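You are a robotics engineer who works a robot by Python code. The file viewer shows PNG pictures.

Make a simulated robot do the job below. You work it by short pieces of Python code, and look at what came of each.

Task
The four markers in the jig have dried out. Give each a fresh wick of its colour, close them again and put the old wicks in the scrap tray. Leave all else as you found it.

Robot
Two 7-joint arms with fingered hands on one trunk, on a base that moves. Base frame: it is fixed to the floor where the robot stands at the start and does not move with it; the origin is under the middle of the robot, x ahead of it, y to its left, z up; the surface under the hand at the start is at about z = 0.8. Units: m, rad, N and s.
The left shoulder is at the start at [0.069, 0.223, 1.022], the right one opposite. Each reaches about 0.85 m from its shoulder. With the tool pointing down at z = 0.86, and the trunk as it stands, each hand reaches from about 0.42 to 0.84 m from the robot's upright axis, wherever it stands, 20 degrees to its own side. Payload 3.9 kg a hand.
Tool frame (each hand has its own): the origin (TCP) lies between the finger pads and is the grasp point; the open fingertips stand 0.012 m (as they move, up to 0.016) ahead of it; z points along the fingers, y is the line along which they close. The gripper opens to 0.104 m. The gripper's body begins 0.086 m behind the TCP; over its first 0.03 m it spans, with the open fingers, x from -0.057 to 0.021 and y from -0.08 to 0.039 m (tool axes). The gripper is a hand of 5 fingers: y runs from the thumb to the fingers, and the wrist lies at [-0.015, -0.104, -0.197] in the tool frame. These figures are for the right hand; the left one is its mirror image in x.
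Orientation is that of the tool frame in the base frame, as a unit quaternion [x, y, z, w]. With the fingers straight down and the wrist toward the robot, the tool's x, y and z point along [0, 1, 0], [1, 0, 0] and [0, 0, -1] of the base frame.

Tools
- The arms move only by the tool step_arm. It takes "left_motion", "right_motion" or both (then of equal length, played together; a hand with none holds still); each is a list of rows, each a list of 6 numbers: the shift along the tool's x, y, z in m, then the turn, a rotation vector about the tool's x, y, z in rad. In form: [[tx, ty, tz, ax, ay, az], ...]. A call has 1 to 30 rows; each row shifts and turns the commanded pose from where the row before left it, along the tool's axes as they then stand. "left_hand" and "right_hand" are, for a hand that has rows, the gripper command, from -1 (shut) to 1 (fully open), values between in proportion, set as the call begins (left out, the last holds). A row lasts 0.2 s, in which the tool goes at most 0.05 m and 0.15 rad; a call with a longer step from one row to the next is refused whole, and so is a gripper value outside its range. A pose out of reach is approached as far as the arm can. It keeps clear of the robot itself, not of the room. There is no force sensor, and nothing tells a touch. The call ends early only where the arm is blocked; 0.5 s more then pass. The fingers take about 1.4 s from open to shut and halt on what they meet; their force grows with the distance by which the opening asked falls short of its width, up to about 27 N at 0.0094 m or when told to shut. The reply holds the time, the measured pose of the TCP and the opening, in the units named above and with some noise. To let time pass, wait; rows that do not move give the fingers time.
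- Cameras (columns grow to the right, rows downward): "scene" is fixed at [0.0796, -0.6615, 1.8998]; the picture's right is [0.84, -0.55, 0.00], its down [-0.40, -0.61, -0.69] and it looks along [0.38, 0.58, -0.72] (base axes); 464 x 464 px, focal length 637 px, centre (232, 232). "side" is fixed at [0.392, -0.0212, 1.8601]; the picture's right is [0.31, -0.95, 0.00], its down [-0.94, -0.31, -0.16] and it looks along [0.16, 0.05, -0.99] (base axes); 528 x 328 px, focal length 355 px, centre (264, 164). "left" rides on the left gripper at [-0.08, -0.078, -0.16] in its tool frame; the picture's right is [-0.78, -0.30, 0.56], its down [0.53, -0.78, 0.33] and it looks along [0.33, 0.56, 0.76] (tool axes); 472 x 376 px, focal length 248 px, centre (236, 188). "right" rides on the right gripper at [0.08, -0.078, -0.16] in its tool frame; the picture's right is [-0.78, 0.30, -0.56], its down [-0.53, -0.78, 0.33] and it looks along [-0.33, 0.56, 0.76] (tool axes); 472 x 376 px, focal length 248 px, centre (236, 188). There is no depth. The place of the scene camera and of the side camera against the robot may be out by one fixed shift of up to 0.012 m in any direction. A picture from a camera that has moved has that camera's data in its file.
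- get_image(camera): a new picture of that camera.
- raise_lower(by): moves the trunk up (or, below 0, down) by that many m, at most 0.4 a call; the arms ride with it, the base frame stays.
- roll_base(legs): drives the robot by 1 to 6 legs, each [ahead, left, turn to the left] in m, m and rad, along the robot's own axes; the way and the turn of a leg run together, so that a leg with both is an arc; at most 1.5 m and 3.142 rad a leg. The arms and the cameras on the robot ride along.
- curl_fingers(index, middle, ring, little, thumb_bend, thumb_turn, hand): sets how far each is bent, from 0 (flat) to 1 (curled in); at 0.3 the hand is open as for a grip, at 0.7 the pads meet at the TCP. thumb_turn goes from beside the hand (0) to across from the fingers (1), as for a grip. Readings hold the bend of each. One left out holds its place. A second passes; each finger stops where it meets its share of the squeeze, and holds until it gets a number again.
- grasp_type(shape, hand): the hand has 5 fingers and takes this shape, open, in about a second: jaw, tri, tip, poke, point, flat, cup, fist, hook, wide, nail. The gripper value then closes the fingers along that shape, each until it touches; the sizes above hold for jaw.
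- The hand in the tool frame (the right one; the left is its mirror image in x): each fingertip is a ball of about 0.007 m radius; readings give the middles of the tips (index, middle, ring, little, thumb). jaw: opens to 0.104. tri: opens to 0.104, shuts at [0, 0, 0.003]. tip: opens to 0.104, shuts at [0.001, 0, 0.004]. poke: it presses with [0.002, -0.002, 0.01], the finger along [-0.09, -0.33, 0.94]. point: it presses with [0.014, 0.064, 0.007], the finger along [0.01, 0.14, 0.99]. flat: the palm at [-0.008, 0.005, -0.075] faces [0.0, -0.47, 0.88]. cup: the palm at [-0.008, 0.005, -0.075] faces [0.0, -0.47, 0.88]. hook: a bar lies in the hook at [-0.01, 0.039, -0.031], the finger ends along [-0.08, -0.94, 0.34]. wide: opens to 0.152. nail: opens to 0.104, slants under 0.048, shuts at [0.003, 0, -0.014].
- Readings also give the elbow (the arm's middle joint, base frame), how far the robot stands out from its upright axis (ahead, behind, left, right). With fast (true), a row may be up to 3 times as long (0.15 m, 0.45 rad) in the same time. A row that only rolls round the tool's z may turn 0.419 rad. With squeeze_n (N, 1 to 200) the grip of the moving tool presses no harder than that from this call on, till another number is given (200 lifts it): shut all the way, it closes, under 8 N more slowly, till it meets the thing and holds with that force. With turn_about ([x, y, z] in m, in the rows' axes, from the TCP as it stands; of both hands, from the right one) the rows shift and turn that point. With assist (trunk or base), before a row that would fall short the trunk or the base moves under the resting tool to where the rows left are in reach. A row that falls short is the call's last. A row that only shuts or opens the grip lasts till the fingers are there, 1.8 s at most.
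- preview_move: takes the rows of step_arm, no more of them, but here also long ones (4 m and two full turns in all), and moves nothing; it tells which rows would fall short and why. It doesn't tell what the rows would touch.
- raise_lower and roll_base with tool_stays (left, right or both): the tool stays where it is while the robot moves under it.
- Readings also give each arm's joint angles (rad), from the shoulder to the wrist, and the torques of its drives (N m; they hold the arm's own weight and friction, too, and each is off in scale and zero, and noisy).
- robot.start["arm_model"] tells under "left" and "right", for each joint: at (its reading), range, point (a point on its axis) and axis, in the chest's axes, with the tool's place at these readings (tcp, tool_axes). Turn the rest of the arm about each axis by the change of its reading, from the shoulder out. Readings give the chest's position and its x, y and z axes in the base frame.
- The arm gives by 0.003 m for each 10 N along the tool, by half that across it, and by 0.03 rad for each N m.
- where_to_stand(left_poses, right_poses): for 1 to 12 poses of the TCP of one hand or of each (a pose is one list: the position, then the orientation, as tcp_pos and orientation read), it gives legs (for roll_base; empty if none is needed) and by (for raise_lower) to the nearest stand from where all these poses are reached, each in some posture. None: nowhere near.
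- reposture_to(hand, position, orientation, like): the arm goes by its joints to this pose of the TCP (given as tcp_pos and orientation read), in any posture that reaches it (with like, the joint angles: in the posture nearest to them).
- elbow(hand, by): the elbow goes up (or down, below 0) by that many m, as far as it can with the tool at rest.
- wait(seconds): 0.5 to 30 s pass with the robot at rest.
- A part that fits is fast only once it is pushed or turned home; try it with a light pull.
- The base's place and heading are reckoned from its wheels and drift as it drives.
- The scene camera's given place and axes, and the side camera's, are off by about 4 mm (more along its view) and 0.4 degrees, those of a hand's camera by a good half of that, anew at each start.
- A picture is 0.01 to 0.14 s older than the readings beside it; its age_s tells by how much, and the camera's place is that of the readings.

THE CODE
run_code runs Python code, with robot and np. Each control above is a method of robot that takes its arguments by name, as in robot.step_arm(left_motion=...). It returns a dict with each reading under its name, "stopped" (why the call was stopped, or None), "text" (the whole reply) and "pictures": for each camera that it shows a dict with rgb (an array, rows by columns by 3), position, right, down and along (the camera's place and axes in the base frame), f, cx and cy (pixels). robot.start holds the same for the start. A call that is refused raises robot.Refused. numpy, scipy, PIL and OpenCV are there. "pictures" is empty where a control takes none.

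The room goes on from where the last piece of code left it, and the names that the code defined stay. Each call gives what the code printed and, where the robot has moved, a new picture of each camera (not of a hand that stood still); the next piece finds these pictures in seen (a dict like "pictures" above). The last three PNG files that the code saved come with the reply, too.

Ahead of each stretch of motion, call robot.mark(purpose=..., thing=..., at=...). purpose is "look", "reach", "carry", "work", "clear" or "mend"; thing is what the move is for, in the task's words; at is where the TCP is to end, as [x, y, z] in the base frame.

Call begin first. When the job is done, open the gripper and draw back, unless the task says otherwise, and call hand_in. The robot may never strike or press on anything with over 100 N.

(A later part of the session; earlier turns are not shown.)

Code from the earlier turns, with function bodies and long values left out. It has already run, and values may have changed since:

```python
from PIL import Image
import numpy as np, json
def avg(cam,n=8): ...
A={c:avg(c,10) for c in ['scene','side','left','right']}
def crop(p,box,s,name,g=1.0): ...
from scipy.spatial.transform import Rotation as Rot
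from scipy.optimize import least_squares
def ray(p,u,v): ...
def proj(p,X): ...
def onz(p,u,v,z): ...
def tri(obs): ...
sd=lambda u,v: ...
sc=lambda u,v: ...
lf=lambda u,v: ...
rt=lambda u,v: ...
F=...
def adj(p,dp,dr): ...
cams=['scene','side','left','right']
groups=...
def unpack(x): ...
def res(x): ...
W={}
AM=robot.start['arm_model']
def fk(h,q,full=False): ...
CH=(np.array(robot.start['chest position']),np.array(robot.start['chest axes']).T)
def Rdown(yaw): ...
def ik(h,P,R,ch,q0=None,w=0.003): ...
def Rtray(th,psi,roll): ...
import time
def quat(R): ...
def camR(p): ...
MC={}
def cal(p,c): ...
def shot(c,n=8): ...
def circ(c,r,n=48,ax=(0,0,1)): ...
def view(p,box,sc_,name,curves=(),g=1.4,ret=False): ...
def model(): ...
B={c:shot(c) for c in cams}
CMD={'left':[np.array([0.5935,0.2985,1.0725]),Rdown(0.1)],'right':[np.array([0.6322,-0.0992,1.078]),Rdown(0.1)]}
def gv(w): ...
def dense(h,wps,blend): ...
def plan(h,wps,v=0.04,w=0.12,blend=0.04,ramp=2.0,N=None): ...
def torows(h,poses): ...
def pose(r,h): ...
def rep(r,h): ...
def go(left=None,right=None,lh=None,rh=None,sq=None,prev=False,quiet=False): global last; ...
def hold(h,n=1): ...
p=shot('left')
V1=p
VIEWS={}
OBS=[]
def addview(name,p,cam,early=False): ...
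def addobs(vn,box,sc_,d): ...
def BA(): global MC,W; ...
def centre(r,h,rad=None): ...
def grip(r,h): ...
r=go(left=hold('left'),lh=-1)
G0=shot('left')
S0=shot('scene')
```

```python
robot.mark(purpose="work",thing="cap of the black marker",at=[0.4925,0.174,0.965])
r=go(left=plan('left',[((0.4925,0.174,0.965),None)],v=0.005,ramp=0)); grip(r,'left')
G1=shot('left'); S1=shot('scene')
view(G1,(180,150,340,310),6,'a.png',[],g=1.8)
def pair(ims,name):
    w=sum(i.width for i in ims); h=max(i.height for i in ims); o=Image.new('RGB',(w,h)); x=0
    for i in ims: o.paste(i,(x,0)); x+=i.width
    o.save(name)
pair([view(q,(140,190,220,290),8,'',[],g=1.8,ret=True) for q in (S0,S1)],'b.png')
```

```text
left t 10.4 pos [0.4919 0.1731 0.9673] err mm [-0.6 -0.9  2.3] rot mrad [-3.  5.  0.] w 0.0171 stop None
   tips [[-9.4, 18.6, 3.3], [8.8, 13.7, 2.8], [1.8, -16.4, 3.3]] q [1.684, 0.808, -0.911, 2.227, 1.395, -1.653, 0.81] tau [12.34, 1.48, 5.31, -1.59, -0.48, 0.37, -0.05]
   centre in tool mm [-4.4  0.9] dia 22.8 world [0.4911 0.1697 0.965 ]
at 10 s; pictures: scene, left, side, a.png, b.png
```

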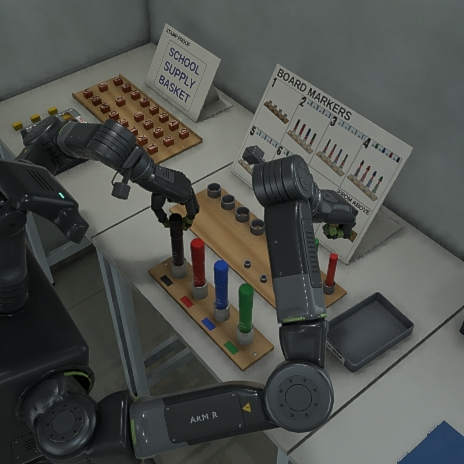

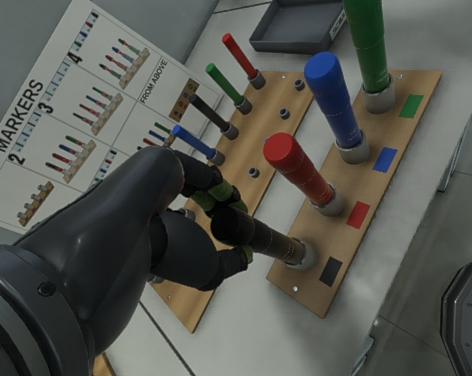

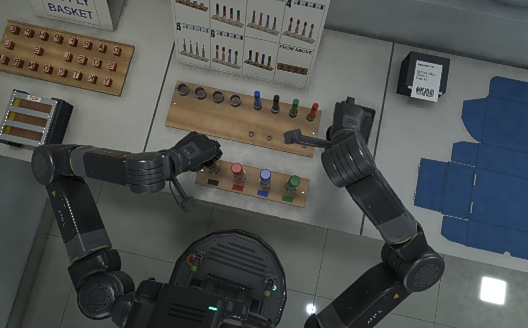

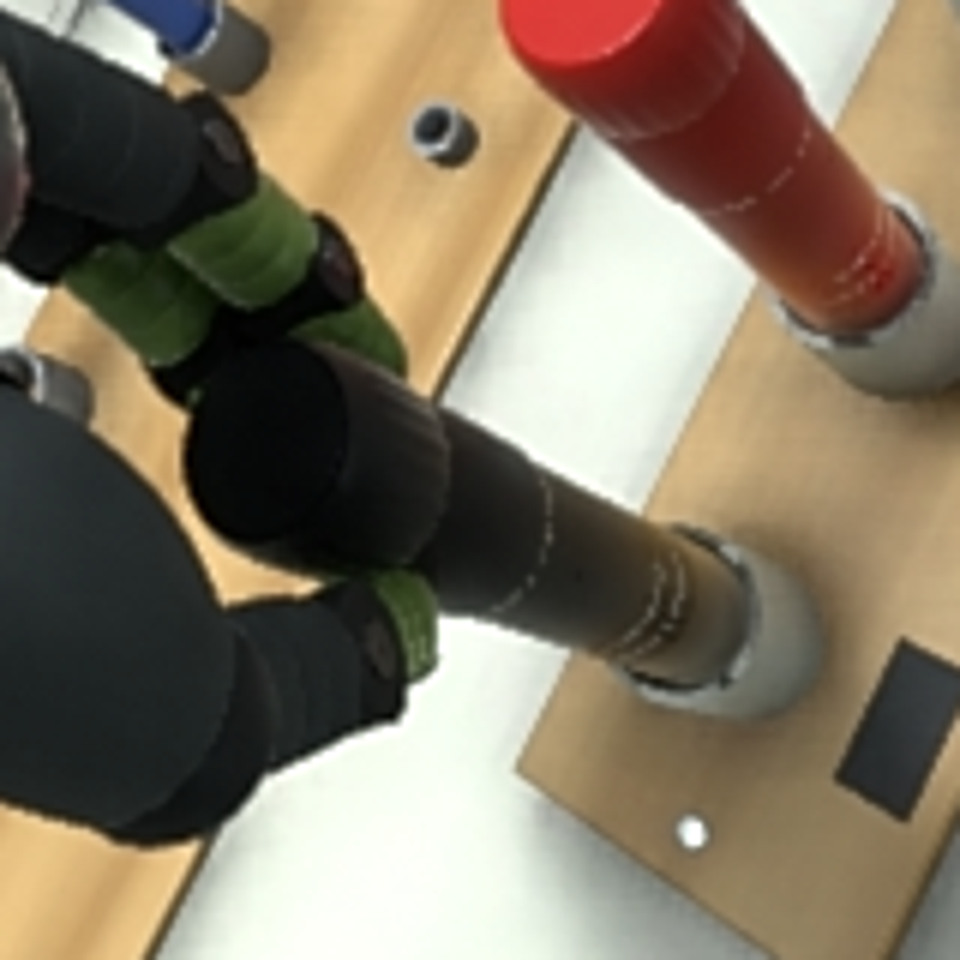

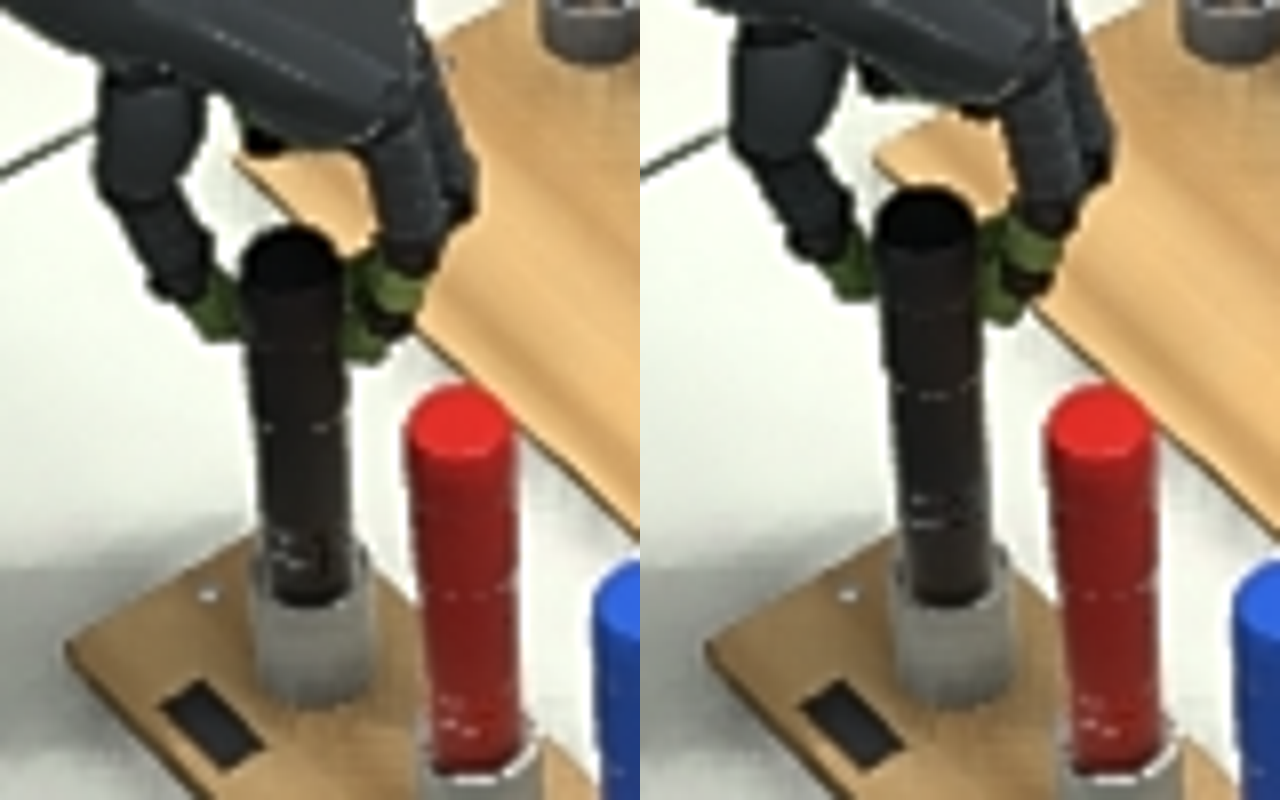

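```python
def skew(a): return np.array([[0,-a[2],a[1]],[a[2],0,-a[0]],[-a[1],a[0],0]])
KM={}
for h in AM:
    m=AM[h]; ax=np.array(m['axis']); ax/=np.linalg.norm(ax,axis=1)[:,None]
    KM[h]=(ax,np.array(m['point']),np.array([skew(a) for a in ax]),np.array([skew(a)@skew(a) for a in ax]),np.array(m['at']),np.array(m['tcp']),np.array(m['tool_axes']).T,*np.array(m['range']).T)
def fkj(h,q):
    ax,pt,K,K2,at,tcp,T,lo,hi=KM[h]; R=np.eye(3); t=np.zeros(3); P=np.zeros((7,3)); Ax=np.zeros((7,3)); d=q-at; s_,c_=np.sin(d),1-np.cos(d)
    for i in range(7):
        P[i]=R@pt[i]+t; Ax[i]=R@ax[i]; R=R@(np.eye(3)+s_[i]*K[i]+c_[i]*K2[i]); t=P[i]-R@pt[i]
    p=R@tcp+t; J=np.vstack([np.cross(Ax,p-P).T,Ax.T]); return p,R@T,J,P
def rlog(R):
    v=np.array([R[2,1]-R[1,2],R[0,2]-R[2,0],R[1,0]-R[0,1]])/2; s_=np.linalg.norm(v); a=np.arctan2(s_,(np.trace(R)-1)/2); return v*(a/s_ if s_>1e-9 else 1)
def fik(h,P,R,ch,q0,it=60):
    lo,hi=KM[h][-2:]; mid=(lo+hi)/2; half=(hi-lo)/2; q=np.clip(np.array(q0,float),lo,hi)
    Pc=ch[1].T@(np.array(P)-ch[0]); Rc=ch[1].T@R; Wt=np.array([3,3,3,1,1,1.])
    for k in range(it):
        p,Rq,J,pts=fkj(h,q); e=np.r_[Pc-p,rlog(Rc@Rq.T)]*Wt; J=J*Wt[:,None]
        Ji=J.T@np.linalg.inv(J@J.T+2e-3*np.eye(6)); g=-((q-mid)/half)**5*(0.35 if k<it-8 else 0)
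        dq=Ji@e+(np.eye(7)-Ji@J)@g; dq*=min(1,0.3/np.abs(dq).max()); q=np.clip(q+dq,lo,hi)
    return q,np.linalg.norm(e),np.minimum(q-lo,hi-q),pts@ch[1].T+ch[0]
def chest(bx,by,hd):
    Rz=Rot.from_euler('z',hd,degrees=True).as_matrix(); return (np.array([bx,by,0])+Rz@np.array([0.0355,0.001,1.03]),Rz@CH[1])
def Rside(yaw,pitch):   # left hand, index up
    Rl=np.array([[0,0,-1],[0,1,0],[1,0,0.]]).T
    return Rot.from_euler('z',yaw,degrees=True).as_matrix()@Rot.from_euler('y',pitch,degrees=True).as_matrix()@Rl
print(np.linalg.det(Rside(0,0)))
MK={k:W[k+'top'][:2].copy() for k in 'KRBG'}
qL0=np.array([0.3,0.5,-0.6,2.0,0.5,-1.0,0.0]); qR0=np.array(AM['right']['at'])
def fm(q,e,mar,pts): return ('X' if e>5e-3 else '')+'%.2fj%d'%(mar.min(),mar.argmin()+1)
t0=time.time()
for b in [(0.06,0.05,0),(0.03,0.03,10),(0.02,0.0,20),(0.0,0.03,20),(0.03,-0.04,15),(0.0,-0.03,30)]:
    ch=chest(*b); print(b)
    for k in 'KRBG':
        o=fik('left',[*MK[k],0.87],Rside(-15,15),ch,qL0)
        loc=lambda x:np.round(Rot.from_euler('z',-b[2],degrees=True).apply(x-[b[0],b[1],0]),2)
        print('  L',k,fm(*o),o[0].round(2),'elbow',loc(o[3][3]),'wrist',loc(o[3][5]))
    for y in [15,35]:
        print('  R',y,[fm(*fik('right',P,Rdown(y),ch,qR0)) for P in [(*MK['K'],1.05),(*MK['K'],0.915),(*MK['G'],1.05),(*MK['G'],0.915),(0.721,0.118,0.905),(0.721,0.118,0.96),(0.737,-0.045,0.905),(0.7125,0.187,0.84),(0.62,0.18,0.845)]])
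print(time.time()-t0)
```

```text
1.0
(0.06, 0.05, 0)
  L K 0.02j4 [ 0.05 -0.04 -0.74  2.49 -1.18 -1.35  2.03] elbow [0.04 0.2  0.7 ] wrist [0.22 0.07 0.91]
  L R 0.22j4 [ 0.16 -0.16 -0.91  2.3  -1.33 -1.46  2.11] elbow [0.07 0.16 0.7 ] wrist [ 0.22 -0.    0.91]
  L B X0.00j2 [ 0.05 -0.4  -0.93  2.06  1.6   1.3  -0.97] elbow [0.04 0.08 0.73] wrist [ 0.23 -0.07  0.9 ]
  L G X0.00j2 [ 0.39 -0.4  -1.1   1.79  1.74  1.67 -0.82] elbow [0.13 0.08 0.73] wrist [ 0.24 -0.15  0.9 ]
  R 15 ['0.45j2', '0.44j2', '0.48j6', '0.27j4', '0.46j2', '0.44j2', '0.54j7', '0.27j2', '0.40j2']
  R 35 ['0.54j2', '0.55j2', '0.53j7', '0.31j4', '0.27j7', '0.21j7', '0.02j7', '0.33j2', '0.49j2']
(0.03, 0.03, 10)
  L K 0.17j4 [ 0.23 -0.05 -0.74  2.35 -0.98 -1.33  2.01] elbow [0.1  0.19 0.7 ] wrist [0.26 0.05 0.91]
  L R 0.24j2 [ 0.31 -0.17 -0.92  2.17 -1.14 -1.43  2.11] elbow [0.12 0.15 0.7 ] wrist [ 0.25 -0.03  0.91]
  L B 0.11j2 [ 0.39 -0.29 -1.06  1.95 -1.22 -1.53  2.23] elbow [0.14 0.11 0.72] wrist [ 0.25 -0.1   0.91]
  L G X0.00j2 [ 0.52 -0.4  -1.17  1.68 -1.21 -1.65  2.37] elbow [0.17 0.08 0.74] wrist [ 0.25 -0.17  0.9 ]
  R 15 ['0.49j6', '0.58j2', '0.41j6', '0.25j4', '0.64j2', '0.61j2', '0.57j7', '0.44j2', '0.57j2']
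  R 35 ['0.61j6', '0.62j4', '0.51j6', '0.29j4', '0.30j7', '0.24j7', '0.06j7', '0.39j7', '0.65j2']
(0.02, 0.0, 20)
  L K 0.27j4 [ 0.35 -0.05 -0.77  2.24 -0.82 -1.29  2.  ] elbow [0.13 0.19 0.7 ] wrist [0.28 0.03 0.91]
  L R 0.23j2 [ 0.4  -0.17 -0.96  2.09 -0.98 -1.38  2.11] elbow [0.15 0.15 0.71] wrist [ 0.27 -0.04  0.91]
  L B 0.10j2 [ 0.46 -0.3  -1.1   1.89 -1.09 -1.47  2.23] elbow [0.16 0.11 0.73] wrist [ 0.25 -0.12  0.91]
  L G X0.00j2 [ 0.55 -0.4  -1.23  1.65 -1.1  -1.58  2.38] elbow [0.18 0.08 0.75] wrist [ 0.23 -0.18  0.89]
  R 15 ['0.44j6', '0.55j6', '0.32j6', '0.18j4', '0.80j6', '0.73j6', '0.64j7', '0.63j2', '0.73j2']
  R 35 ['0.55j6', '0.58j4', '0.43j6', '0.21j4', '0.41j7', '0.34j7', '0.16j7', '0.50j7', '0.82j2']
(0.0, 0.03, 20)
  L K 0.30j2 [ 0.42 -0.1  -0.84  2.13 -0.87 -1.33  2.07] elbow [0.15 0.18 0.71] wrist [ 0.29 -0.01  0.91]
  L R 0.18j2 [ 0.48 -0.22 -1.01  1.97 -1.   -1.42  2.18] elbow [0.17 0.13 0.72] wrist [ 0.27 -0.08  0.91]
  L B 0.04j2 [ 0.54 -0.36 -1.14  1.75 -1.06 -1.51  2.31] elbow [0.18 0.09 0.74] wrist [ 0.26 -0.15  0.91]
  L G X0.00j2 [ 0.67 -0.4  -1.27  1.5  -1.01 -1.63  2.48] elbow [0.21 0.08 0.76] wrist [ 0.26 -0.2   0.87]
  R 15 ['0.44j6', '0.56j6', '0.32j6', '0.21j4', '0.77j7', '0.69j7', '0.53j7', '0.70j2', '0.76j6']
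  R 35 ['0.55j6', '0.55j4', '0.43j6', '0.26j4', '0.31j7', '0.25j7', '0.03j7', '0.42j7', '0.79j7']
(0.03, -0.04, 15)
  L K 0.13j4 [ 0.25  0.02 -0.58  2.38 -0.73 -1.24  1.92] elbow [0.1  0.22 0.7 ] wrist [0.28 0.09 0.91]
  L R 0.26j4 [ 0.31 -0.08 -0.8   2.26 -0.95 -1.34  2.03] elbow [0.12 0.18 0.7 ] wrist [0.27 0.02 0.91]
  L B 0.20j2 [ 0.37 -0.2  -0.98  2.08 -1.09 -1.43  2.14] elbow [0.14 0.14 0.71] wrist [ 0.26 -0.05  0.91]
  L G 0.07j2 [ 0.45 -0.33 -1.11  1.86 -1.17 -1.52  2.26] elbow [0.15 0.1  0.73] wrist [ 0.24 -0.13  0.91]
  R 15 ['0.47j2', '0.48j2', '0.40j6', '0.27j4', '0.57j2', '0.54j2', '0.70j7', '0.34j2', '0.48j2']
  R 35 ['0.56j2', '0.59j2', '0.51j6', '0.29j4', '0.38j7', '0.31j7', '0.22j7', '0.41j7', '0.57j2']
(0.0, -0.03, 30)
  L K 0.33j2 [ 0.51 -0.07 -0.83  2.08 -0.66 -1.23  2.04] elbow [0.18 0.19 0.72] wrist [ 0.32 -0.01  0.91]
  L R 0.21j2 [ 0.54 -0.19 -1.    1.96 -0.81 -1.32  2.15] elbow [0.19 0.15 0.72] wrist [ 0.29 -0.07  0.91]
  L B 0.07j2 [ 0.57 -0.33 -1.15  1.79 -0.92 -1.41  2.27] elbow [0.19 0.1  0.74] wrist [ 0.25 -0.14  0.91]
  L G X0.00j2 [ 0.64 -0.4  -1.29  1.57 -0.95 -1.51  2.41] elbow [0.2  0.08 0.76] wrist [ 0.24 -0.2   0.88]
  R 15 ['0.39j6', '0.50j6', '0.22j6', '0.15j4', '0.76j6', '0.69j6', '0.66j7', '0.80j3', '0.70j6']
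  R 35 ['0.50j6', '0.56j4', '0.35j6', '0.18j4', '0.44j7', '0.38j7', '0.19j7', '0.55j7', '0.85j3']
2.540105104446411
at 10 s; pictures: none, as the robot has not moved
```

```python
def Rflip(yaw,pitch):  # left hand, index down, thumb to the left
    return Rside(yaw,pitch)@Rot.from_euler('z',180,degrees=True).as_matrix()
for uv in [(0,948),(700,1100)]: print('table edge',onz(cal(A['side'],'side'),*sd(*uv)[1:],0.795))
for uv in [(0,590),(450,1070)]: print('table edge',onz(cal(A['scene'],'scene'),*sc(*uv)[1:],0.795))
for b in [(0.06,0.05,0),(0.03,0.03,10),(0.02,0.0,20)]:
    ch=chest(*b); print(b)
    for k,yw in [('K',-35),('K',-15),('R',-15),('B',-15),('G',-15),('G',0)]:
        o=fik('left',[*MK[k],0.86],Rflip(yw,10),ch,[1.0,1.0,-1.2,2.2,1.5,-1.0,1.5])
        loc=lambda x:np.round(Rot.from_euler('z',-b[2],degrees=True).apply(x-[b[0],b[1],0]),2)
        print('  L',k,yw,fm(*o),o[0].round(2),'elbow',loc(o[3][3]),'wrist',loc(o[3][5]))
def pv(left=None,right=None):
    P={h:list(x) for h,x in (('left',left),('right',right)) if x is not None}
    n=max(len(x) for x in P.values())
    for h in P: P[h]=[(np.array(a,float),b) for a,b in P[h]]; P[h]+=[P[h][-1]]*(n-len(P[h]))
    r=robot.preview_move(**{h+'_motion':torows(h,P[h]) for h in P}); print(r['text']); return r
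for nm,fn,z in [('flip',Rflip,0.86),('nat',Rside,0.872)]:
    for k in 'KRBG':
        Rh=fn(-15,10); P=np.array([*MK[k],z]); print('==',nm,k)
        L=[((0.4925,0.174,1.03),Rdown(-30)),(P-0.06*Rh[:,2]+[0,0,0.1],Rh),(P-0.06*Rh[:,2],Rh),(P,Rh)]
        Rr=[tuple(CMD['right'])]*4+[((*MK[k],1.05),Rdown(30)),((*MK[k],0.95),Rdown(30)),((*MK[k],0.91),Rdown(30))]
        pv(L,Rr)
```

```text
table edge [0.3775 0.3443 0.795 ]
table edge [ 0.4227 -0.0805  0.795 ]
table edge [0.3916 0.1985 0.795 ]
table edge [ 0.4267 -0.1115  0.795 ]
(0.06, 0.05, 0)
  L K -35 X0.00j5 [ 1.07  1.37 -1.24  2.28  2.86 -0.35  3.  ] elbow [0.14 0.54 0.97] wrist [0.33 0.32 0.91]
  L K -15 X0.00j5 [ 0.73  1.33 -0.99  2.5   2.86  0.22  3.  ] elbow [0.13 0.54 0.95] wrist [0.27 0.27 0.91]
  L R -15 X0.00j5 [ 1.17  1.05 -1.45  2.49  2.86  0.53  3.  ] elbow [0.22 0.5  0.92] wrist [0.28 0.2  0.91]
  L B -15 X0.00j5 [ 1.26  0.73 -1.53  2.41  2.86  0.77  2.99] elbow [0.29 0.43 0.89] wrist [0.29 0.12 0.91]
  L G -15 X0.00j5 [ 1.17  0.44 -1.44  2.27  2.86  0.89  2.83] elbow [0.32 0.35 0.85] wrist [0.29 0.05 0.91]
  L G 0 0.28j4 [ 1.07  0.25 -1.43  2.24 -0.32 -1.25 -0.32] elbow [0.32 0.29 0.82] wrist [0.26 0.   0.91]
(0.03, 0.03, 10)
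  L K -35 X0.00j5 [ 1.47  1.08 -1.58  2.03  2.86 -0.47  3.  ] elbow [0.23 0.5  0.97] wrist [0.42 0.27 0.91]
  L K -15 X0.00j5 [ 1.34  1.11 -1.51  2.28  2.86  0.1   3.  ] elbow [0.22 0.51 0.95] wrist [0.35 0.24 0.91]
  L R -15 X0.00j5 [ 1.41  0.86 -1.6   2.28  2.86  0.35  3.  ] elbow [0.29 0.46 0.94] wrist [0.34 0.16 0.91]
  L B -15 X0.00j5 [ 1.43  0.59 -1.63  2.21  2.86  0.56  3.  ] elbow [0.34 0.39 0.93] wrist [0.34 0.09 0.91]
  L G -15 X0.00j5 [ 1.43  0.34 -1.63  2.08  2.86  0.68  3.  ] elbow [0.37 0.31 0.91] wrist [0.33 0.01 0.91]
  L G 0 X0.00j5 [ 0.79  0.08 -1.14  2.09  2.86  0.97  2.35] elbow [0.26 0.23 0.75] wrist [ 0.29 -0.03  0.91]
(0.02, 0.0, 20)
  L K -35 X0.00j5 [ 1.55  0.84 -1.63  1.8   2.86 -0.62  3.  ] elbow [0.3  0.45 0.97] wrist [0.48 0.22 0.91]
  L K -15 X0.00j5 [ 1.49  0.9  -1.62  2.09  2.86 -0.06  3.  ] elbow [0.28 0.47 0.96] wrist [0.4  0.2  0.91]
  L R -15 X0.00j5 [ 1.51  0.7  -1.66  2.1   2.86  0.17  3.  ] elbow [0.33 0.42 0.95] wrist [0.39 0.12 0.91]
  L B -15 X0.00j5 [ 1.51  0.47 -1.67  2.06  2.86  0.36  3.  ] elbow [0.36 0.35 0.94] wrist [0.37 0.05 0.91]
  L G -15 X0.00j5 [ 1.5   0.23 -1.68  1.96  2.86  0.5   3.  ] elbow [0.38 0.28 0.93] wrist [ 0.35 -0.02  0.91]
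  L G 0 X0.00j5 [ 1.09  0.1  -1.38  2.    2.86  0.87  2.64] elbow [0.33 0.23 0.81] wrist [ 0.3  -0.05  0.91]
== flip K
left hand would fall short: row 2, 3, 4, 5, 6, 7 (row 2: joint 4 at its end (1 is at the shoulder); short by 0.052 m and 1.117 rad; another posture of the arm reaches the last pose; with assist the robot looks for a place from which the rows are in reach)
right hand would fall short: row 7 (row 7: the arm would meet the other arm; short by 0.021 m and 0.0 rad; another posture of the arm reaches the last pose; with assist the robot looks for a place from which the rows are in reach)
left fingertips at the last pose, as now bent (base frame): [[0.488, 0.154, 0.852], [0.491, 0.158, 0.87], [0.434, 0.194, 0.897], [0.432, 0.195, 0.91], [0.498, 0.187, 0.862]]
right fingertips at the last pose, as now bent (base frame): [[0.537, 0.209, 0.908], [0.546, 0.195, 0.907], [0.497, 0.148, 0.966], [0.502, 0.137, 0.973], [0.439, 0.144, 0.909]]
== flip R
left hand would fall short: row 2, 3, 4, 5, 6, 7 (row 2: joint 4 at its end (1 is at the shoulder); short by 0.057 m and 1.065 rad; another posture of the arm reaches the last pose; with assist the robot looks for a place from which the rows are in reach)
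left fingertips at the last pose, as now bent (base frame): [[0.496, 0.081, 0.852], [0.499, 0.084, 0.87], [0.442, 0.12, 0.897], [0.439, 0.121, 0.91], [0.505, 0.113, 0.862]]
right fingertips at the last pose, as now bent (base frame): [[0.545, 0.135, 0.908], [0.554, 0.121, 0.907], [0.505, 0.074, 0.966], [0.51, 0.064, 0.973], [0.447, 0.07, 0.909]]
== flip B
left hand would fall short: row 2, 3, 4, 5, 6, 7 (row 2: joint 4 at its end (1 is at the shoulder); short by 0.081 m and 0.977 rad; another posture of the arm reaches the last pose; with assist the robot looks for a place from which the rows are in reach)
left fingertips at the last pose, as now bent (base frame): [[0.503, 0.005, 0.852], [0.506, 0.009, 0.87], [0.449, 0.045, 0.897], [0.447, 0.045, 0.91], [0.512, 0.038, 0.862]]
right fingertips at the last pose, as now bent (base frame): [[0.552, 0.06, 0.908], [0.561, 0.046, 0.907], [0.512, -0.001, 0.966], [0.517, -0.012, 0.973], [0.454, -0.006, 0.909]]
== flip G
left hand would fall short: row 2, 3 (row 2: joint 4 at its end (1 is at the shoulder); short by 0.085 m and 0.698 rad; another posture of the arm reaches the last pose; with assist the robot looks for a place from which the rows are in reach)
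left fingertips at the last pose, as now bent (base frame): [[0.51, -0.07, 0.852], [0.513, -0.066, 0.87], [0.457, -0.03, 0.898], [0.454, -0.03, 0.91], [0.52, -0.037, 0.862]]
right fingertips at the last pose, as now bent (base frame): [[0.559, -0.015, 0.908], [0.569, -0.029, 0.907], [0.519, -0.076, 0.966], [0.524, -0.087, 0.973], [0.461, -0.08, 0.909]]
== nat K
left hand would fall short: row 2, 3, 4, 5, 6, 7 (row 2: joint 4 at its end (1 is at the shoulder); short by 0.054 m and 1.484 rad; another posture of the arm reaches the last pose; with assist the robot looks for a place from which the rows are in reach)
left fingertips at the last pose, as now bent (base frame): [[0.5, 0.188, 0.882], [0.495, 0.186, 0.864], [0.423, 0.184, 0.86], [0.416, 0.186, 0.849], [0.489, 0.156, 0.872]]
right fingertips at the last pose, as now bent (base frame): [[0.537, 0.209, 0.908], [0.546, 0.195, 0.907], [0.497, 0.148, 0.966], [0.502, 0.137, 0.973], [0.439, 0.144, 0.909]]
== nat R
left hand would fall short: row 2, 3, 4, 5, 6, 7 (row 2: joint 4 at its end (1 is at the shoulder); short by 0.062 m and 1.466 rad; another posture of the arm reaches the last pose; with assist the robot looks for a place from which the rows are in reach)
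left fingertips at the last pose, as now bent (base frame): [[0.508, 0.115, 0.882], [0.503, 0.112, 0.864], [0.431, 0.111, 0.86], [0.424, 0.113, 0.849], [0.497, 0.082, 0.872]]
right fingertips at the last pose, as now bent (base frame): [[0.545, 0.135, 0.908], [0.554, 0.121, 0.907], [0.505, 0.074, 0.966], [0.51, 0.064, 0.973], [0.447, 0.07, 0.909]]
== nat B
left hand would fall short: row 2, 3, 4, 5, 6, 7 (row 2: joint 4 at its end (1 is at the shoulder); short by 0.097 m and 1.431 rad; another posture of the arm reaches the last pose; with assist the robot looks for a place from which the rows are in reach)
left fingertips at the last pose, as now bent (base frame): [[0.515, 0.039, 0.882], [0.51, 0.036, 0.864], [0.438, 0.035, 0.86], [0.431, 0.037, 0.849], [0.504, 0.007, 0.872]]
right fingertips at the last pose, as now bent (base frame): [[0.552, 0.06, 0.908], [0.561, 0.046, 0.907], [0.512, -0.001, 0.966], [0.517, -0.012, 0.973], [0.454, -0.006, 0.909]]
== nat G
left hand would fall short: row 2, 3, 4, 5, 6, 7 (row 2: joint 4 at its end (1 is at the shoulder); short by 0.13 m and 1.292 rad; the last pose is in reach with the trunk moved by 0.05 m; with assist the robot looks for a place from which the rows are in reach)
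left fingertips at the last pose, as now bent (base frame): [[0.523, -0.036, 0.882], [0.518, -0.038, 0.864], [0.445, -0.04, 0.86], [0.438, -0.038, 0.849], [0.511, -0.068, 0.872]]
right fingertips at the last pose, as now bent (base frame): [[0.559, -0.015, 0.908], [0.569, -0.029, 0.907], [0.519, -0.076, 0.966], [0.524, -0.087, 0.973], [0.461, -0.08, 0.909]]
at 10 s; pictures: scene, side
```

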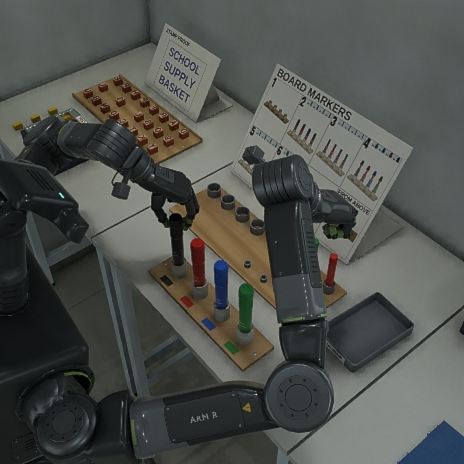

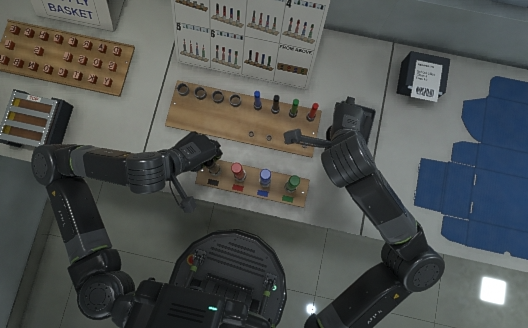

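```python
qF0=np.array([1.07,0.5,-1.43,2.2,-0.3,-1.0,-0.3])
def evalb(b,dz=0,yawR=25,pitch=10,det=False):
    ch=chest(*b); ch=(ch[0]+[0,0,dz],ch[1]); o=[];nm=[]
    for k,yw,back in [('K',-25,0.045),('R',-12,0.045),('G',-12,0),('G',-12,0.045)]:
        Rh=Rflip(yw,pitch); o.append(fik('left',np.r_[MK[k],0.86]-back*Rh[:,2],Rh,ch,qF0,40)); nm.append('L'+k)
    for n,P,y in [('K+',(*MK['K'],1.04),yawR),('G+',(*MK['G'],1.04),yawR),('G-',(*MK['G'],0.915),yawR),('wB',(0.721,0.118,0.95),15),('wR',(0.737,-0.045,0.95),10),('L4',(0.7125,0.187,0.87),20)]:
        o.append(fik('right',P,Rdown(y),ch,qR0,40)); nm.append('R'+n)
    m=[(-1 if x[1]>5e-3 else x[2].min()) for x in o]
    if det:
        for n,x in zip(nm,o):
            loc=lambda x:np.round(Rot.from_euler('z',-b[2],degrees=True).apply(x-[b[0],b[1],0]),2)
            print('  ',n,fm(*x),x[0].round(2),'elbow',loc(x[3][3]),'wrist',loc(x[3][5]))
    return min(m),nm[int(np.argmin(m))]
t0=time.time(); out=[]
for bx in [-0.02,0.0,0.02,0.04]:
    for by in [-0.03,0.01,0.05,0.09]:
        for hd in [0,8,16,24]:
            out.append((*evalb((bx,by,hd)),bx,by,hd))
out.sort(reverse=True)
for o in out[:14]: print(o)
print(time.time()-t0); evalb(out[0][2:],det=True)
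```

```text
(np.float64(0.3353568412537591), 'RG-', -0.02, 0.09, 16)
(np.float64(0.31594421629572), 'LR', -0.02, 0.05, 16)
(np.float64(0.3095379416251558), 'LR', -0.02, 0.01, 16)
(np.float64(0.29864691361775053), 'RG-', -0.02, -0.03, 24)
(np.float64(0.2647234105520506), 'RG-', 0.0, 0.09, 16)
(np.float64(0.2631975911904685), 'RG-', -0.02, 0.01, 24)
(np.float64(0.25321185970413085), 'LR', 0.0, -0.03, 16)
(np.float64(0.25036977591641574), 'RL4', -0.02, -0.03, 16)
(np.float64(0.24745197013609221), 'LR', 0.0, 0.05, 16)
(np.float64(0.24616794956995092), 'RG-', -0.02, 0.05, 24)
(np.float64(0.24079607089933036), 'LG', -0.02, 0.09, 24)
(np.float64(0.24078032279459016), 'LR', 0.0, 0.01, 16)
(np.float64(0.2326399766749958), 'RG-', 0.0, -0.03, 24)
(np.float64(0.2286245414277821), 'LR', -0.02, 0.09, 8)
9.316781282424927
   LK 0.43j4 [ 1.58  0.83 -1.7   2.08  0.11  0.09 -0.27] elbow [0.3  0.45 0.97] wrist [0.41 0.17 0.92]
   LR 0.34j4 [ 1.23  0.52 -1.39  2.17  0.17 -0.53 -0.52] elbow [0.33 0.37 0.87] wrist [0.34 0.07 0.92]
   LG 0.39j2 [ 1.25 -0.02 -1.43  1.71  0.07 -0.59 -0.49] elbow [0.36 0.2  0.86] wrist [ 0.35 -0.1   0.91]
   LG 0.43j2 [ 1.2   0.03 -1.43  1.89  0.03 -0.72 -0.5 ] elbow [0.35 0.21 0.85] wrist [ 0.32 -0.08  0.92]
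   RK+ 0.53j6 [ 2.31  0.54 -1.54  1.79 -1.63  1.48 -2.01] elbow [ 0.32 -0.37  1.17] wrist [ 0.41 -0.09  1.24]
   RG+ 0.43j6 [ 2.19  1.16 -1.32  1.97 -1.57  1.58 -2.47] elbow [ 0.21 -0.52  1.09] wrist [ 0.37 -0.31  1.24]
   RG- 0.34j4 [ 1.82  1.29 -1.3   2.18 -1.81  1.34 -2.39] elbow [ 0.18 -0.53  1.03] wrist [ 0.37 -0.31  1.11]
   RwB 0.56j7 [ 2.04  0.47 -1.65  1.1  -1.78  1.2  -2.44] elbow [ 0.36 -0.35  1.1 ] wrist [ 0.62 -0.19  1.15]
   RwR 0.41j7 [ 2.03  0.8  -1.6   1.21 -1.78  1.21 -2.6 ] elbow [ 0.31 -0.44  1.08] wrist [ 0.59 -0.34  1.15]
   RL4 0.61j7 [ 1.92  0.34 -1.7   1.05 -1.84  1.06 -2.39] elbow [ 0.38 -0.31  1.06] wrist [ 0.63 -0.13  1.07]
at 10 s; pictures: none, as the robot has not moved
```

```python
out=[]
for bx in [-0.08,-0.06,-0.04,-0.02]:
    for by in [0.01,0.05,0.09]:
        for hd in [8,12,16,20]:
            out.append((*evalb((bx,by,hd)),bx,by,hd))
out.sort(reverse=True)
for o in out[:10]: print(o)
b=(-0.035,0.05,14); evalb(b,det=True)
ch=chest(*b)
for th,psi,roll in [(55,20,0),(55,25,-15),(50,25,0),(50,25,-20),(45,20,0),(45,10,20),(50,15,10)]:
    for q0 in [qR0,qR0+[0,0,0,0,np.pi,-2*qR0[5],np.pi]]:
        o=fik('right',(0.69,-0.19,0.868),Rtray(th,psi,roll),ch,q0,80); print(th,psi,roll,fm(*o),o[0].round(2),o[3][3].round(2),o[3][5].round(2))
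```

```text
(np.float64(0.3863880489452769), 'LR', -0.04, 0.05, 16)
(np.float64(0.3841026092760971), 'RG-', -0.04, 0.01, 20)
(np.float64(0.37236715549983845), 'RL4', -0.04, 0.01, 16)
(np.float64(0.3634969973043951), 'RG-', -0.04, 0.05, 20)
(np.float64(0.3606547205475734), 'RL4', -0.06, 0.01, 20)
(np.float64(0.35773057102601946), 'RwR', -0.06, 0.05, 20)
(np.float64(0.33661615823807844), 'RwR', -0.04, 0.09, 16)
(np.float64(0.3353568412537591), 'RG-', -0.02, 0.09, 16)
(np.float64(0.32821885388088834), 'LR', -0.04, 0.05, 12)
(np.float64(0.31594421629572), 'LR', -0.02, 0.05, 16)
   LK 0.48j4 [ 1.56  0.95 -1.66  2.03 -0.07  0.23 -0.1 ] elbow [0.27 0.48 0.98] wrist [0.42 0.22 0.92]
   LR 0.34j4 [ 1.27  0.68 -1.39  2.17  0.2  -0.41 -0.5 ] elbow [0.31 0.41 0.9 ] wrist [0.36 0.12 0.92]
   LG 0.53j2 [ 1.26  0.13 -1.4   1.77  0.12 -0.54 -0.51] elbow [0.36 0.25 0.86] wrist [ 0.38 -0.05  0.91]
   LG 0.57j4 [ 1.21  0.18 -1.39  1.95  0.09 -0.67 -0.52] elbow [0.35 0.26 0.85] wrist [ 0.34 -0.03  0.92]
   RK+ 0.57j6 [ 2.3   0.37 -1.56  1.62 -1.65  1.43 -2.05] elbow [ 0.34 -0.32  1.18] wrist [ 0.44 -0.04  1.24]
   RG+ 0.49j6 [ 2.21  0.99 -1.4   1.89 -1.6   1.51 -2.41] elbow [ 0.25 -0.49  1.11] wrist [ 0.41 -0.27  1.24]
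   RG- 0.42j4 [ 1.93  1.1  -1.45  2.09 -1.85  1.32 -2.31] elbow [ 0.24 -0.51  1.05] wrist [ 0.41 -0.27  1.11]
   RwB 0.47j7 [ 2.02  0.24 -1.64  0.82 -1.74  1.18 -2.53] elbow [ 0.39 -0.28  1.1 ] wrist [ 0.65 -0.13  1.15]
   RwR 0.40j7 [ 2.03  0.61 -1.63  1.04 -1.76  1.19 -2.6 ] elbow [ 0.34 -0.39  1.09] wrist [ 0.62 -0.29  1.15]
   RL4 0.46j7 [ 1.89  0.09 -1.67  0.71 -1.78  1.04 -2.54] elbow [ 0.4  -0.23  1.06] wrist [ 0.66 -0.07  1.07]
55 20 0 0.22j5 [ 0.42  0.96 -0.11  1.74 -2.65  0.21 -2.65] [ 0.21 -0.39  0.84] [ 0.49 -0.28  0.9 ]
55 20 0 0.78j4 [ 0.49  1.12 -0.32  1.74 -0.28 -0.18  1.41] [ 0.22 -0.42  0.88] [ 0.49 -0.28  0.9 ]
55 25 -15 0.22j5 [ 0.41  0.85 -0.01  1.76 -2.64  0.32 -2.56] [ 0.21 -0.37  0.81] [ 0.48 -0.27  0.9 ]
55 25 -15 0.76j4 [ 0.46  1.07 -0.27  1.76 -0.14 -0.27  1.44] [ 0.22 -0.41  0.87] [ 0.48 -0.27  0.9 ]
50 25 0 0.35j5 [ 0.58  1.19 -0.4   1.69 -2.51  0.12 -2.56] [ 0.22 -0.42  0.91] [ 0.5  -0.3   0.91]
50 25 0 0.82j4 [ 0.67  1.24 -0.54  1.69  0.05 -0.09  1.23] [ 0.23 -0.43  0.93] [ 0.5  -0.3   0.91]
50 25 -20 0.17j5 [ 0.45  0.85 -0.02  1.79 -2.69  0.5  -2.45] [ 0.22 -0.37  0.82] [ 0.48 -0.26  0.92]
50 25 -20 0.72j4 [ 0.59  1.17 -0.43  1.79 -0.01 -0.41  1.48] [ 0.23 -0.42  0.9 ] [ 0.48 -0.26  0.92]
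45 20 0 0.27j5 [ 0.6   1.16 -0.36  1.75 -2.59  0.34 -2.49] [ 0.23 -0.42  0.9 ] [ 0.49 -0.28  0.93]
45 20 0 0.76j4 [ 0.87  1.3  -0.77  1.75  0.14 -0.27  1.23] [ 0.24 -0.43  0.95] [ 0.49 -0.28  0.93]
45 10 20 0.23j5 [ 0.77  1.25 -0.6   1.75 -2.64  0.29 -2.58] [ 0.24 -0.43  0.94] [ 0.5  -0.27  0.94]
45 10 20 0.76j4 [ 1.01  1.32 -0.92  1.75  0.24 -0.26  0.93] [ 0.24 -0.43  0.96] [ 0.5  -0.27  0.94]
50 15 10 0.20j5 [ 0.51  1.09 -0.26  1.75 -2.66  0.26 -2.63] [ 0.22 -0.41  0.88] [ 0.49 -0.28  0.92]
50 15 10 0.76j4 [ 0.71  1.26 -0.61  1.75 -0.15 -0.23  1.31] [ 0.23 -0.43  0.93] [ 0.49 -0.28  0.92]
at 10 s; pictures: none, as the robot has not moved
```

```python
robot.mark(purpose="mend",thing="black marker, back onto its seat in the jig",at=[0.4925,0.174,0.9495])
r=go(left=plan('left',[((0.4925,0.174,0.9495),None)],v=0.008,ramp=0)); grip(r,'left')
robot.mark(purpose="clear",thing="black marker",at=[0.4925,0.174,1.01])
r=go(left=hold('left',2)+plan('left',[((0.4925,0.174,1.01),None)],v=0.03),lh=gv(0.05))
S2=shot('scene')
pair([view(q,(140,190,220,290),8,'',[],g=1.8,ret=True) for q in (B['scene'],S2)],'b.png')
```

```text
left t 11.2 pos [0.4905 0.175  0.9508] err mm [-2.   1.   1.3] rot mrad [-3.  5.  0.] w 0.0169 stop None
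   tips [[-9.4, 18.6, 3.3], [8.8, 13.7, 2.8], [1.8, -16.4, 3.3]] q [1.648, 0.822, -0.925, 2.253, 1.36, -1.628, 0.813] tau [11.67, 2.05, 5.16, -1.17, -0.29, 0.25, -0.07]
   centre in tool mm [-4.4  0.9] dia 22.8 world [0.4911 0.1697 0.9495]
left t 14.2 pos [0.4911 0.1733 1.0106] err mm [-1.4 -0.7  0.6] rot mrad [-2.  8.  0.] w 0.0498 stop None
   tips [[-8.8, 31.4, 5.2], [8.4, 30.9, 3.9], [0.1, -32.6, 3.2]] q [1.808, 0.771, -0.888, 2.143, 1.492, -1.714, 0.799] tau [12.57, 0.6, 5.02, -2.27, -0.47, 0.27, -0.11]
at 14 s; pictures: scene, left, side, b.png
```

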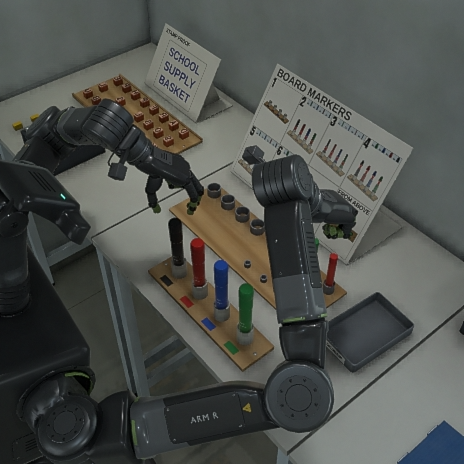

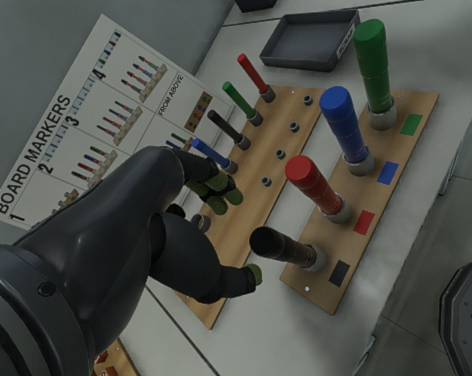

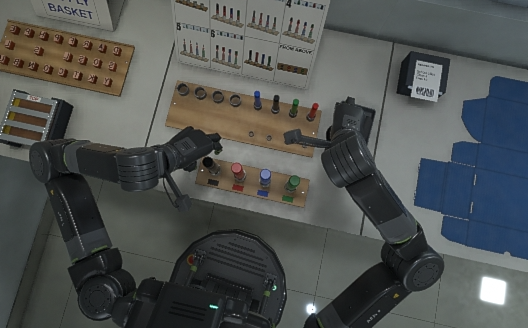

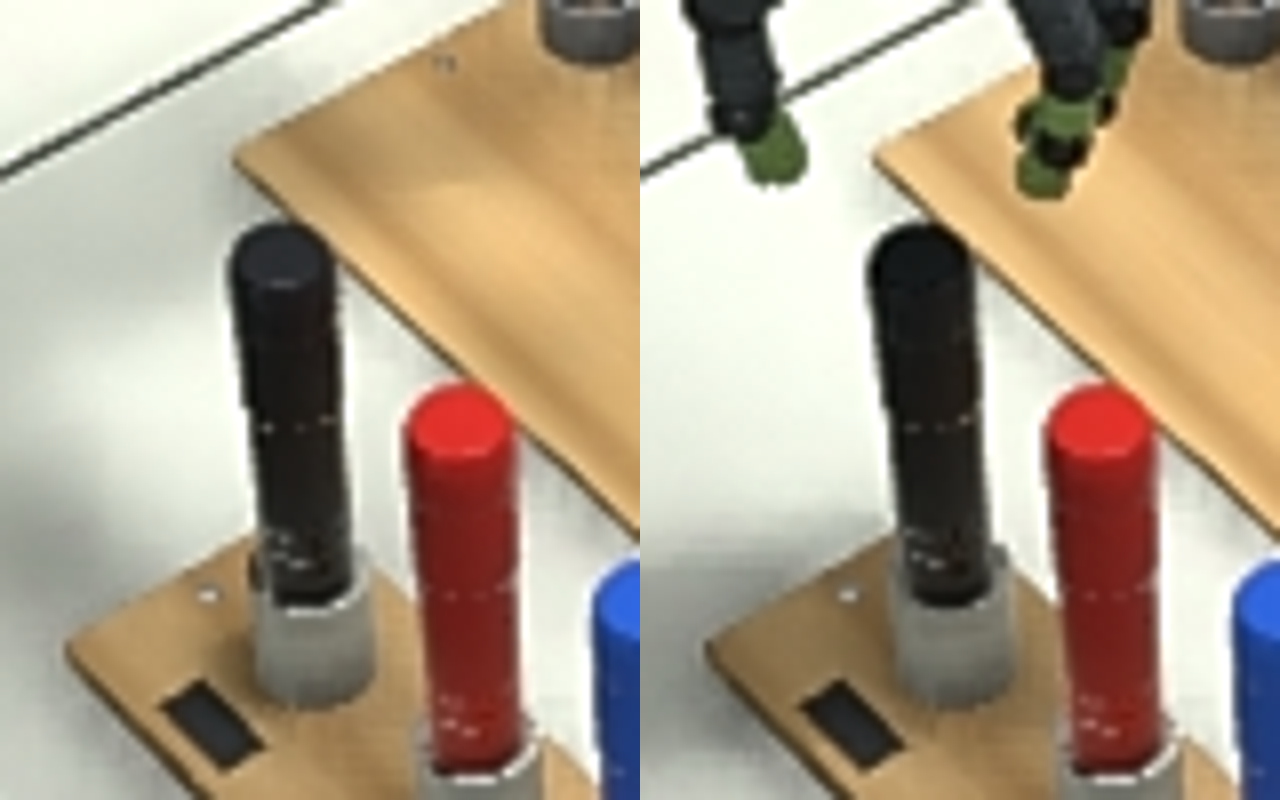

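```python
def moved(cmd,b0,b1):
    Rz=Rot.from_euler('z',b1[2]-b0[2],degrees=True).as_matrix()
    return {h:[np.array([b1[0],b1[1],0])+Rz@(cmd[h][0]-[b0[0],b0[1],0]),Rz@cmd[h][1]] for h in cmd}
b0=(0.058,0.05,0.1); b1=(-0.04,0.05,16)
SAVE={h:list(CMD[h]) for h in CMD}
CMD=moved(SAVE,b0,b1); print(CMD['left'][0],CMD['right'][0])
def pv(left=None,right=None):
    P={h:list(x) for h,x in (('left',left),('right',right)) if x is not None}
    n=max(len(x) for x in P.values())
    for h in P: P[h]=[(np.array(a,float),b) for a,b in P[h]]; P[h]+=[P[h][-1]]*(n-len(P[h]))
    r=robot.preview_move(**{h+'_motion':torows(h,P[h]) for h in P}); print('\n'.join(l for l in r['text'].split('\n') if 'fingertips' not in l)); return r
Rh=Rflip(-12,10)
def hp(k,back=0,z=0.86): return (np.r_[MK[k],z]-back*Rh[:,2],Rh)
L0=[(np.r_[MK['K'],0.93]-0.07*Rh[:,2],Rh),hp('K',0.05),hp('K')]
for y in [15,30,45]:
    print('K',y); pv(L0,[tuple(CMD['right'])]*3+[((*MK['K'],1.05),Rdown(y)),((*MK['K'],0.95),Rdown(y)),((*MK['K'],0.91),Rdown(y)),((*MK['K'],0.905),Rdown(y))])
L1=L0+[hp('K',0.045),hp('R',0.045),hp('R'),hp('R',0.045),hp('B',0.045),hp('B'),hp('B',0.045),hp('G',0.045),hp('G')]
print('all'); pv(L1,[tuple(CMD['right'])]*12+[((*MK['G'],1.05),Rdown(30)),((*MK['G'],0.95),Rdown(30)),((*MK['G'],0.91),Rdown(30))])
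print('far'); pv(None,[((*MK['K'],1.04),Rdown(25)),((0.7125,0.187,0.95),Rdown(20)),((0.7125,0.187,0.84),Rdown(20)),((0.7125,0.187,0.96),Rdown(20)),((0.721,0.118,0.96),Rdown(15)),((0.721,0.118,0.905),Rdown(15)),((0.721,0.118,0.96),Rdown(15)),((0.737,-0.045,0.96),Rdown(15)),((0.737,-0.045,0.905),Rdown(15))])
for t in [(55,20,0),(50,25,0),(45,20,0),(60,25,0)]:
    print('tray',t); pv(None,[((*MK['K'],1.09),Rdown(25)),((0.6,-0.15,1.04),Rtray(15,20,0)),((0.69,-0.19,0.93),Rtray(*t)),((0.69,-0.19,0.868),Rtray(*t)),((0.66,-0.2,0.95),Rtray(40,20,0)),((0.727,0.064,0.96),Rdown(15))])
CMD=SAVE
```

```text
[0.3439 0.2883 1.01  ] [0.5531 0.0638 1.078 ]
K 15
every row is in reach
K 30
every row is in reach
K 45
every row is in reach
all
every row is in reach
far
every row is in reach
tray (55, 20, 0)
every row is in reach
tray (50, 25, 0)
every row is in reach
tray (45, 20, 0)
every row is in reach
tray (60, 25, 0)
every row is in reach
at 14 s; pictures: scene, side
```

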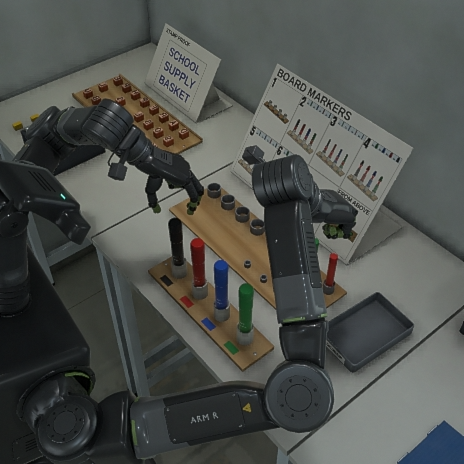

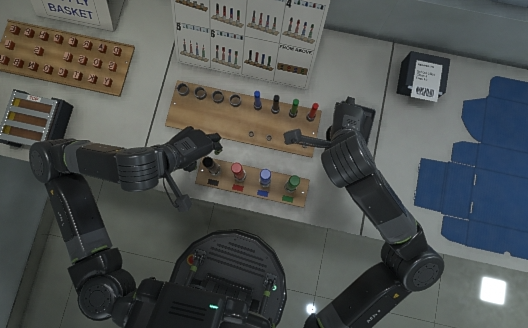

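```python
robot.mark(purpose="reach",thing="barrel of the black marker",at=[0.492,0.173,0.86])
r=robot.roll_base(legs=[[-0.0974,0.0137,0.2775]]); last=r; print(r['text'])
bb=r['robot x, y, heading']; CMD=moved(SAVE,b0,(bb[0],bb[1],np.degrees(bb[2])))
rep(r,'left'); rep(r,'right')
V2l=shot('left'); V2r=shot('right')
view(V2l,(230,0,472,260),4,'a.png',model())
view(V2r,(0,100,260,376),4,'b.png',model())
```

```text
t: 15.9
left_tcp_pos: [0.343, 0.2881, 1.0111]
left_orientation: [0.79, 0.613, -0.003, -0.001]
left_width: 0.0498
left_shape: tri
left_bend: [0.5, 0.51, 0.95, 0.96, 0.52, 1.0]
left_fingertips: [[-0.0088, 0.0314, 0.0052], [0.0084, 0.0309, 0.0039], [0.0248, -0.0071, -0.0551], [0.0358, -0.0072, -0.0617], [0.0001, -0.0326, 0.0032]]
left_joint angles: [1.812, 0.77, -0.888, 2.143, 1.494, -1.716, 0.799]
left_joint torques: [11.56, 1.23, 4.67, -2.42, -0.6, 0.43, -0.16]
left_elbow: [0.1454, 0.5594, 1.0412]
right_tcp_pos: [0.5522, 0.0625, 1.0795]
right_orientation: [0.604, 0.797, 0.0, -0.001]
right_width: 0.1018
right_shape: tri
right_bend: [0.31, 0.3, 0.95, 0.96, 0.3, 0.97]
right_fingertips: [[0.0075, 0.058, 0.0033], [-0.0095, 0.0593, 0.0034], [-0.0246, -0.0063, -0.055], [-0.0366, -0.0087, -0.0612], [-0.0003, -0.0596, 0.0026]]
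right_joint angles: [2.002, 0.541, -1.045, 1.567, -1.946, 1.848, -2.265]
right_joint torques: [14.26, -1.15, 6.32, -0.99, -0.57, -0.5, 0.06]
right_elbow: [0.4009, -0.2178, 1.0984]
trunk travel left (down, up): [-0.15, 0.242]
robot x, y, heading: [-0.0356, 0.0467, 0.273]
stands out: [0.647, 0.432, 0.517, 0.456]
chest position: [-0.0063, 0.0597, 1.0287]
chest axes: [[0.9416, 0.2648, -0.2082], [-0.2708, 0.9626, -0.0004], [0.2003, 0.0567, 0.9781]]
left t 15.9 pos [0.343  0.2881 1.0111] err mm [-6.8  5.5  1.1] rot mrad [-2.  6.  1.] w 0.0498 stop None
   tips [[-8.8, 31.4, 5.2], [8.4, 30.9, 3.9], [0.1, -32.6, 3.2]] q [1.812, 0.77, -0.888, 2.143, 1.494, -1.716, 0.799] tau [11.56, 1.23, 4.67, -2.42, -0.6, 0.43, -0.16]
right t 15.9 pos [0.5522 0.0625 1.0795] err mm [-5.4  5.7  1.5] rot mrad [1. 2. 1.] w 0.1018 stop None
   tips [[7.5, 58.0, 3.3], [-9.5, 59.3, 3.4], [-0.3, -59.6, 2.6]] q [2.002, 0.541, -1.045, 1.567, -1.946, 1.848, -2.265] tau [14.26, -1.15, 6.32, -0.99, -0.57, -0.5, 0.06]
at 16 s; pictures: scene, right, left, side, a.png, b.png
```

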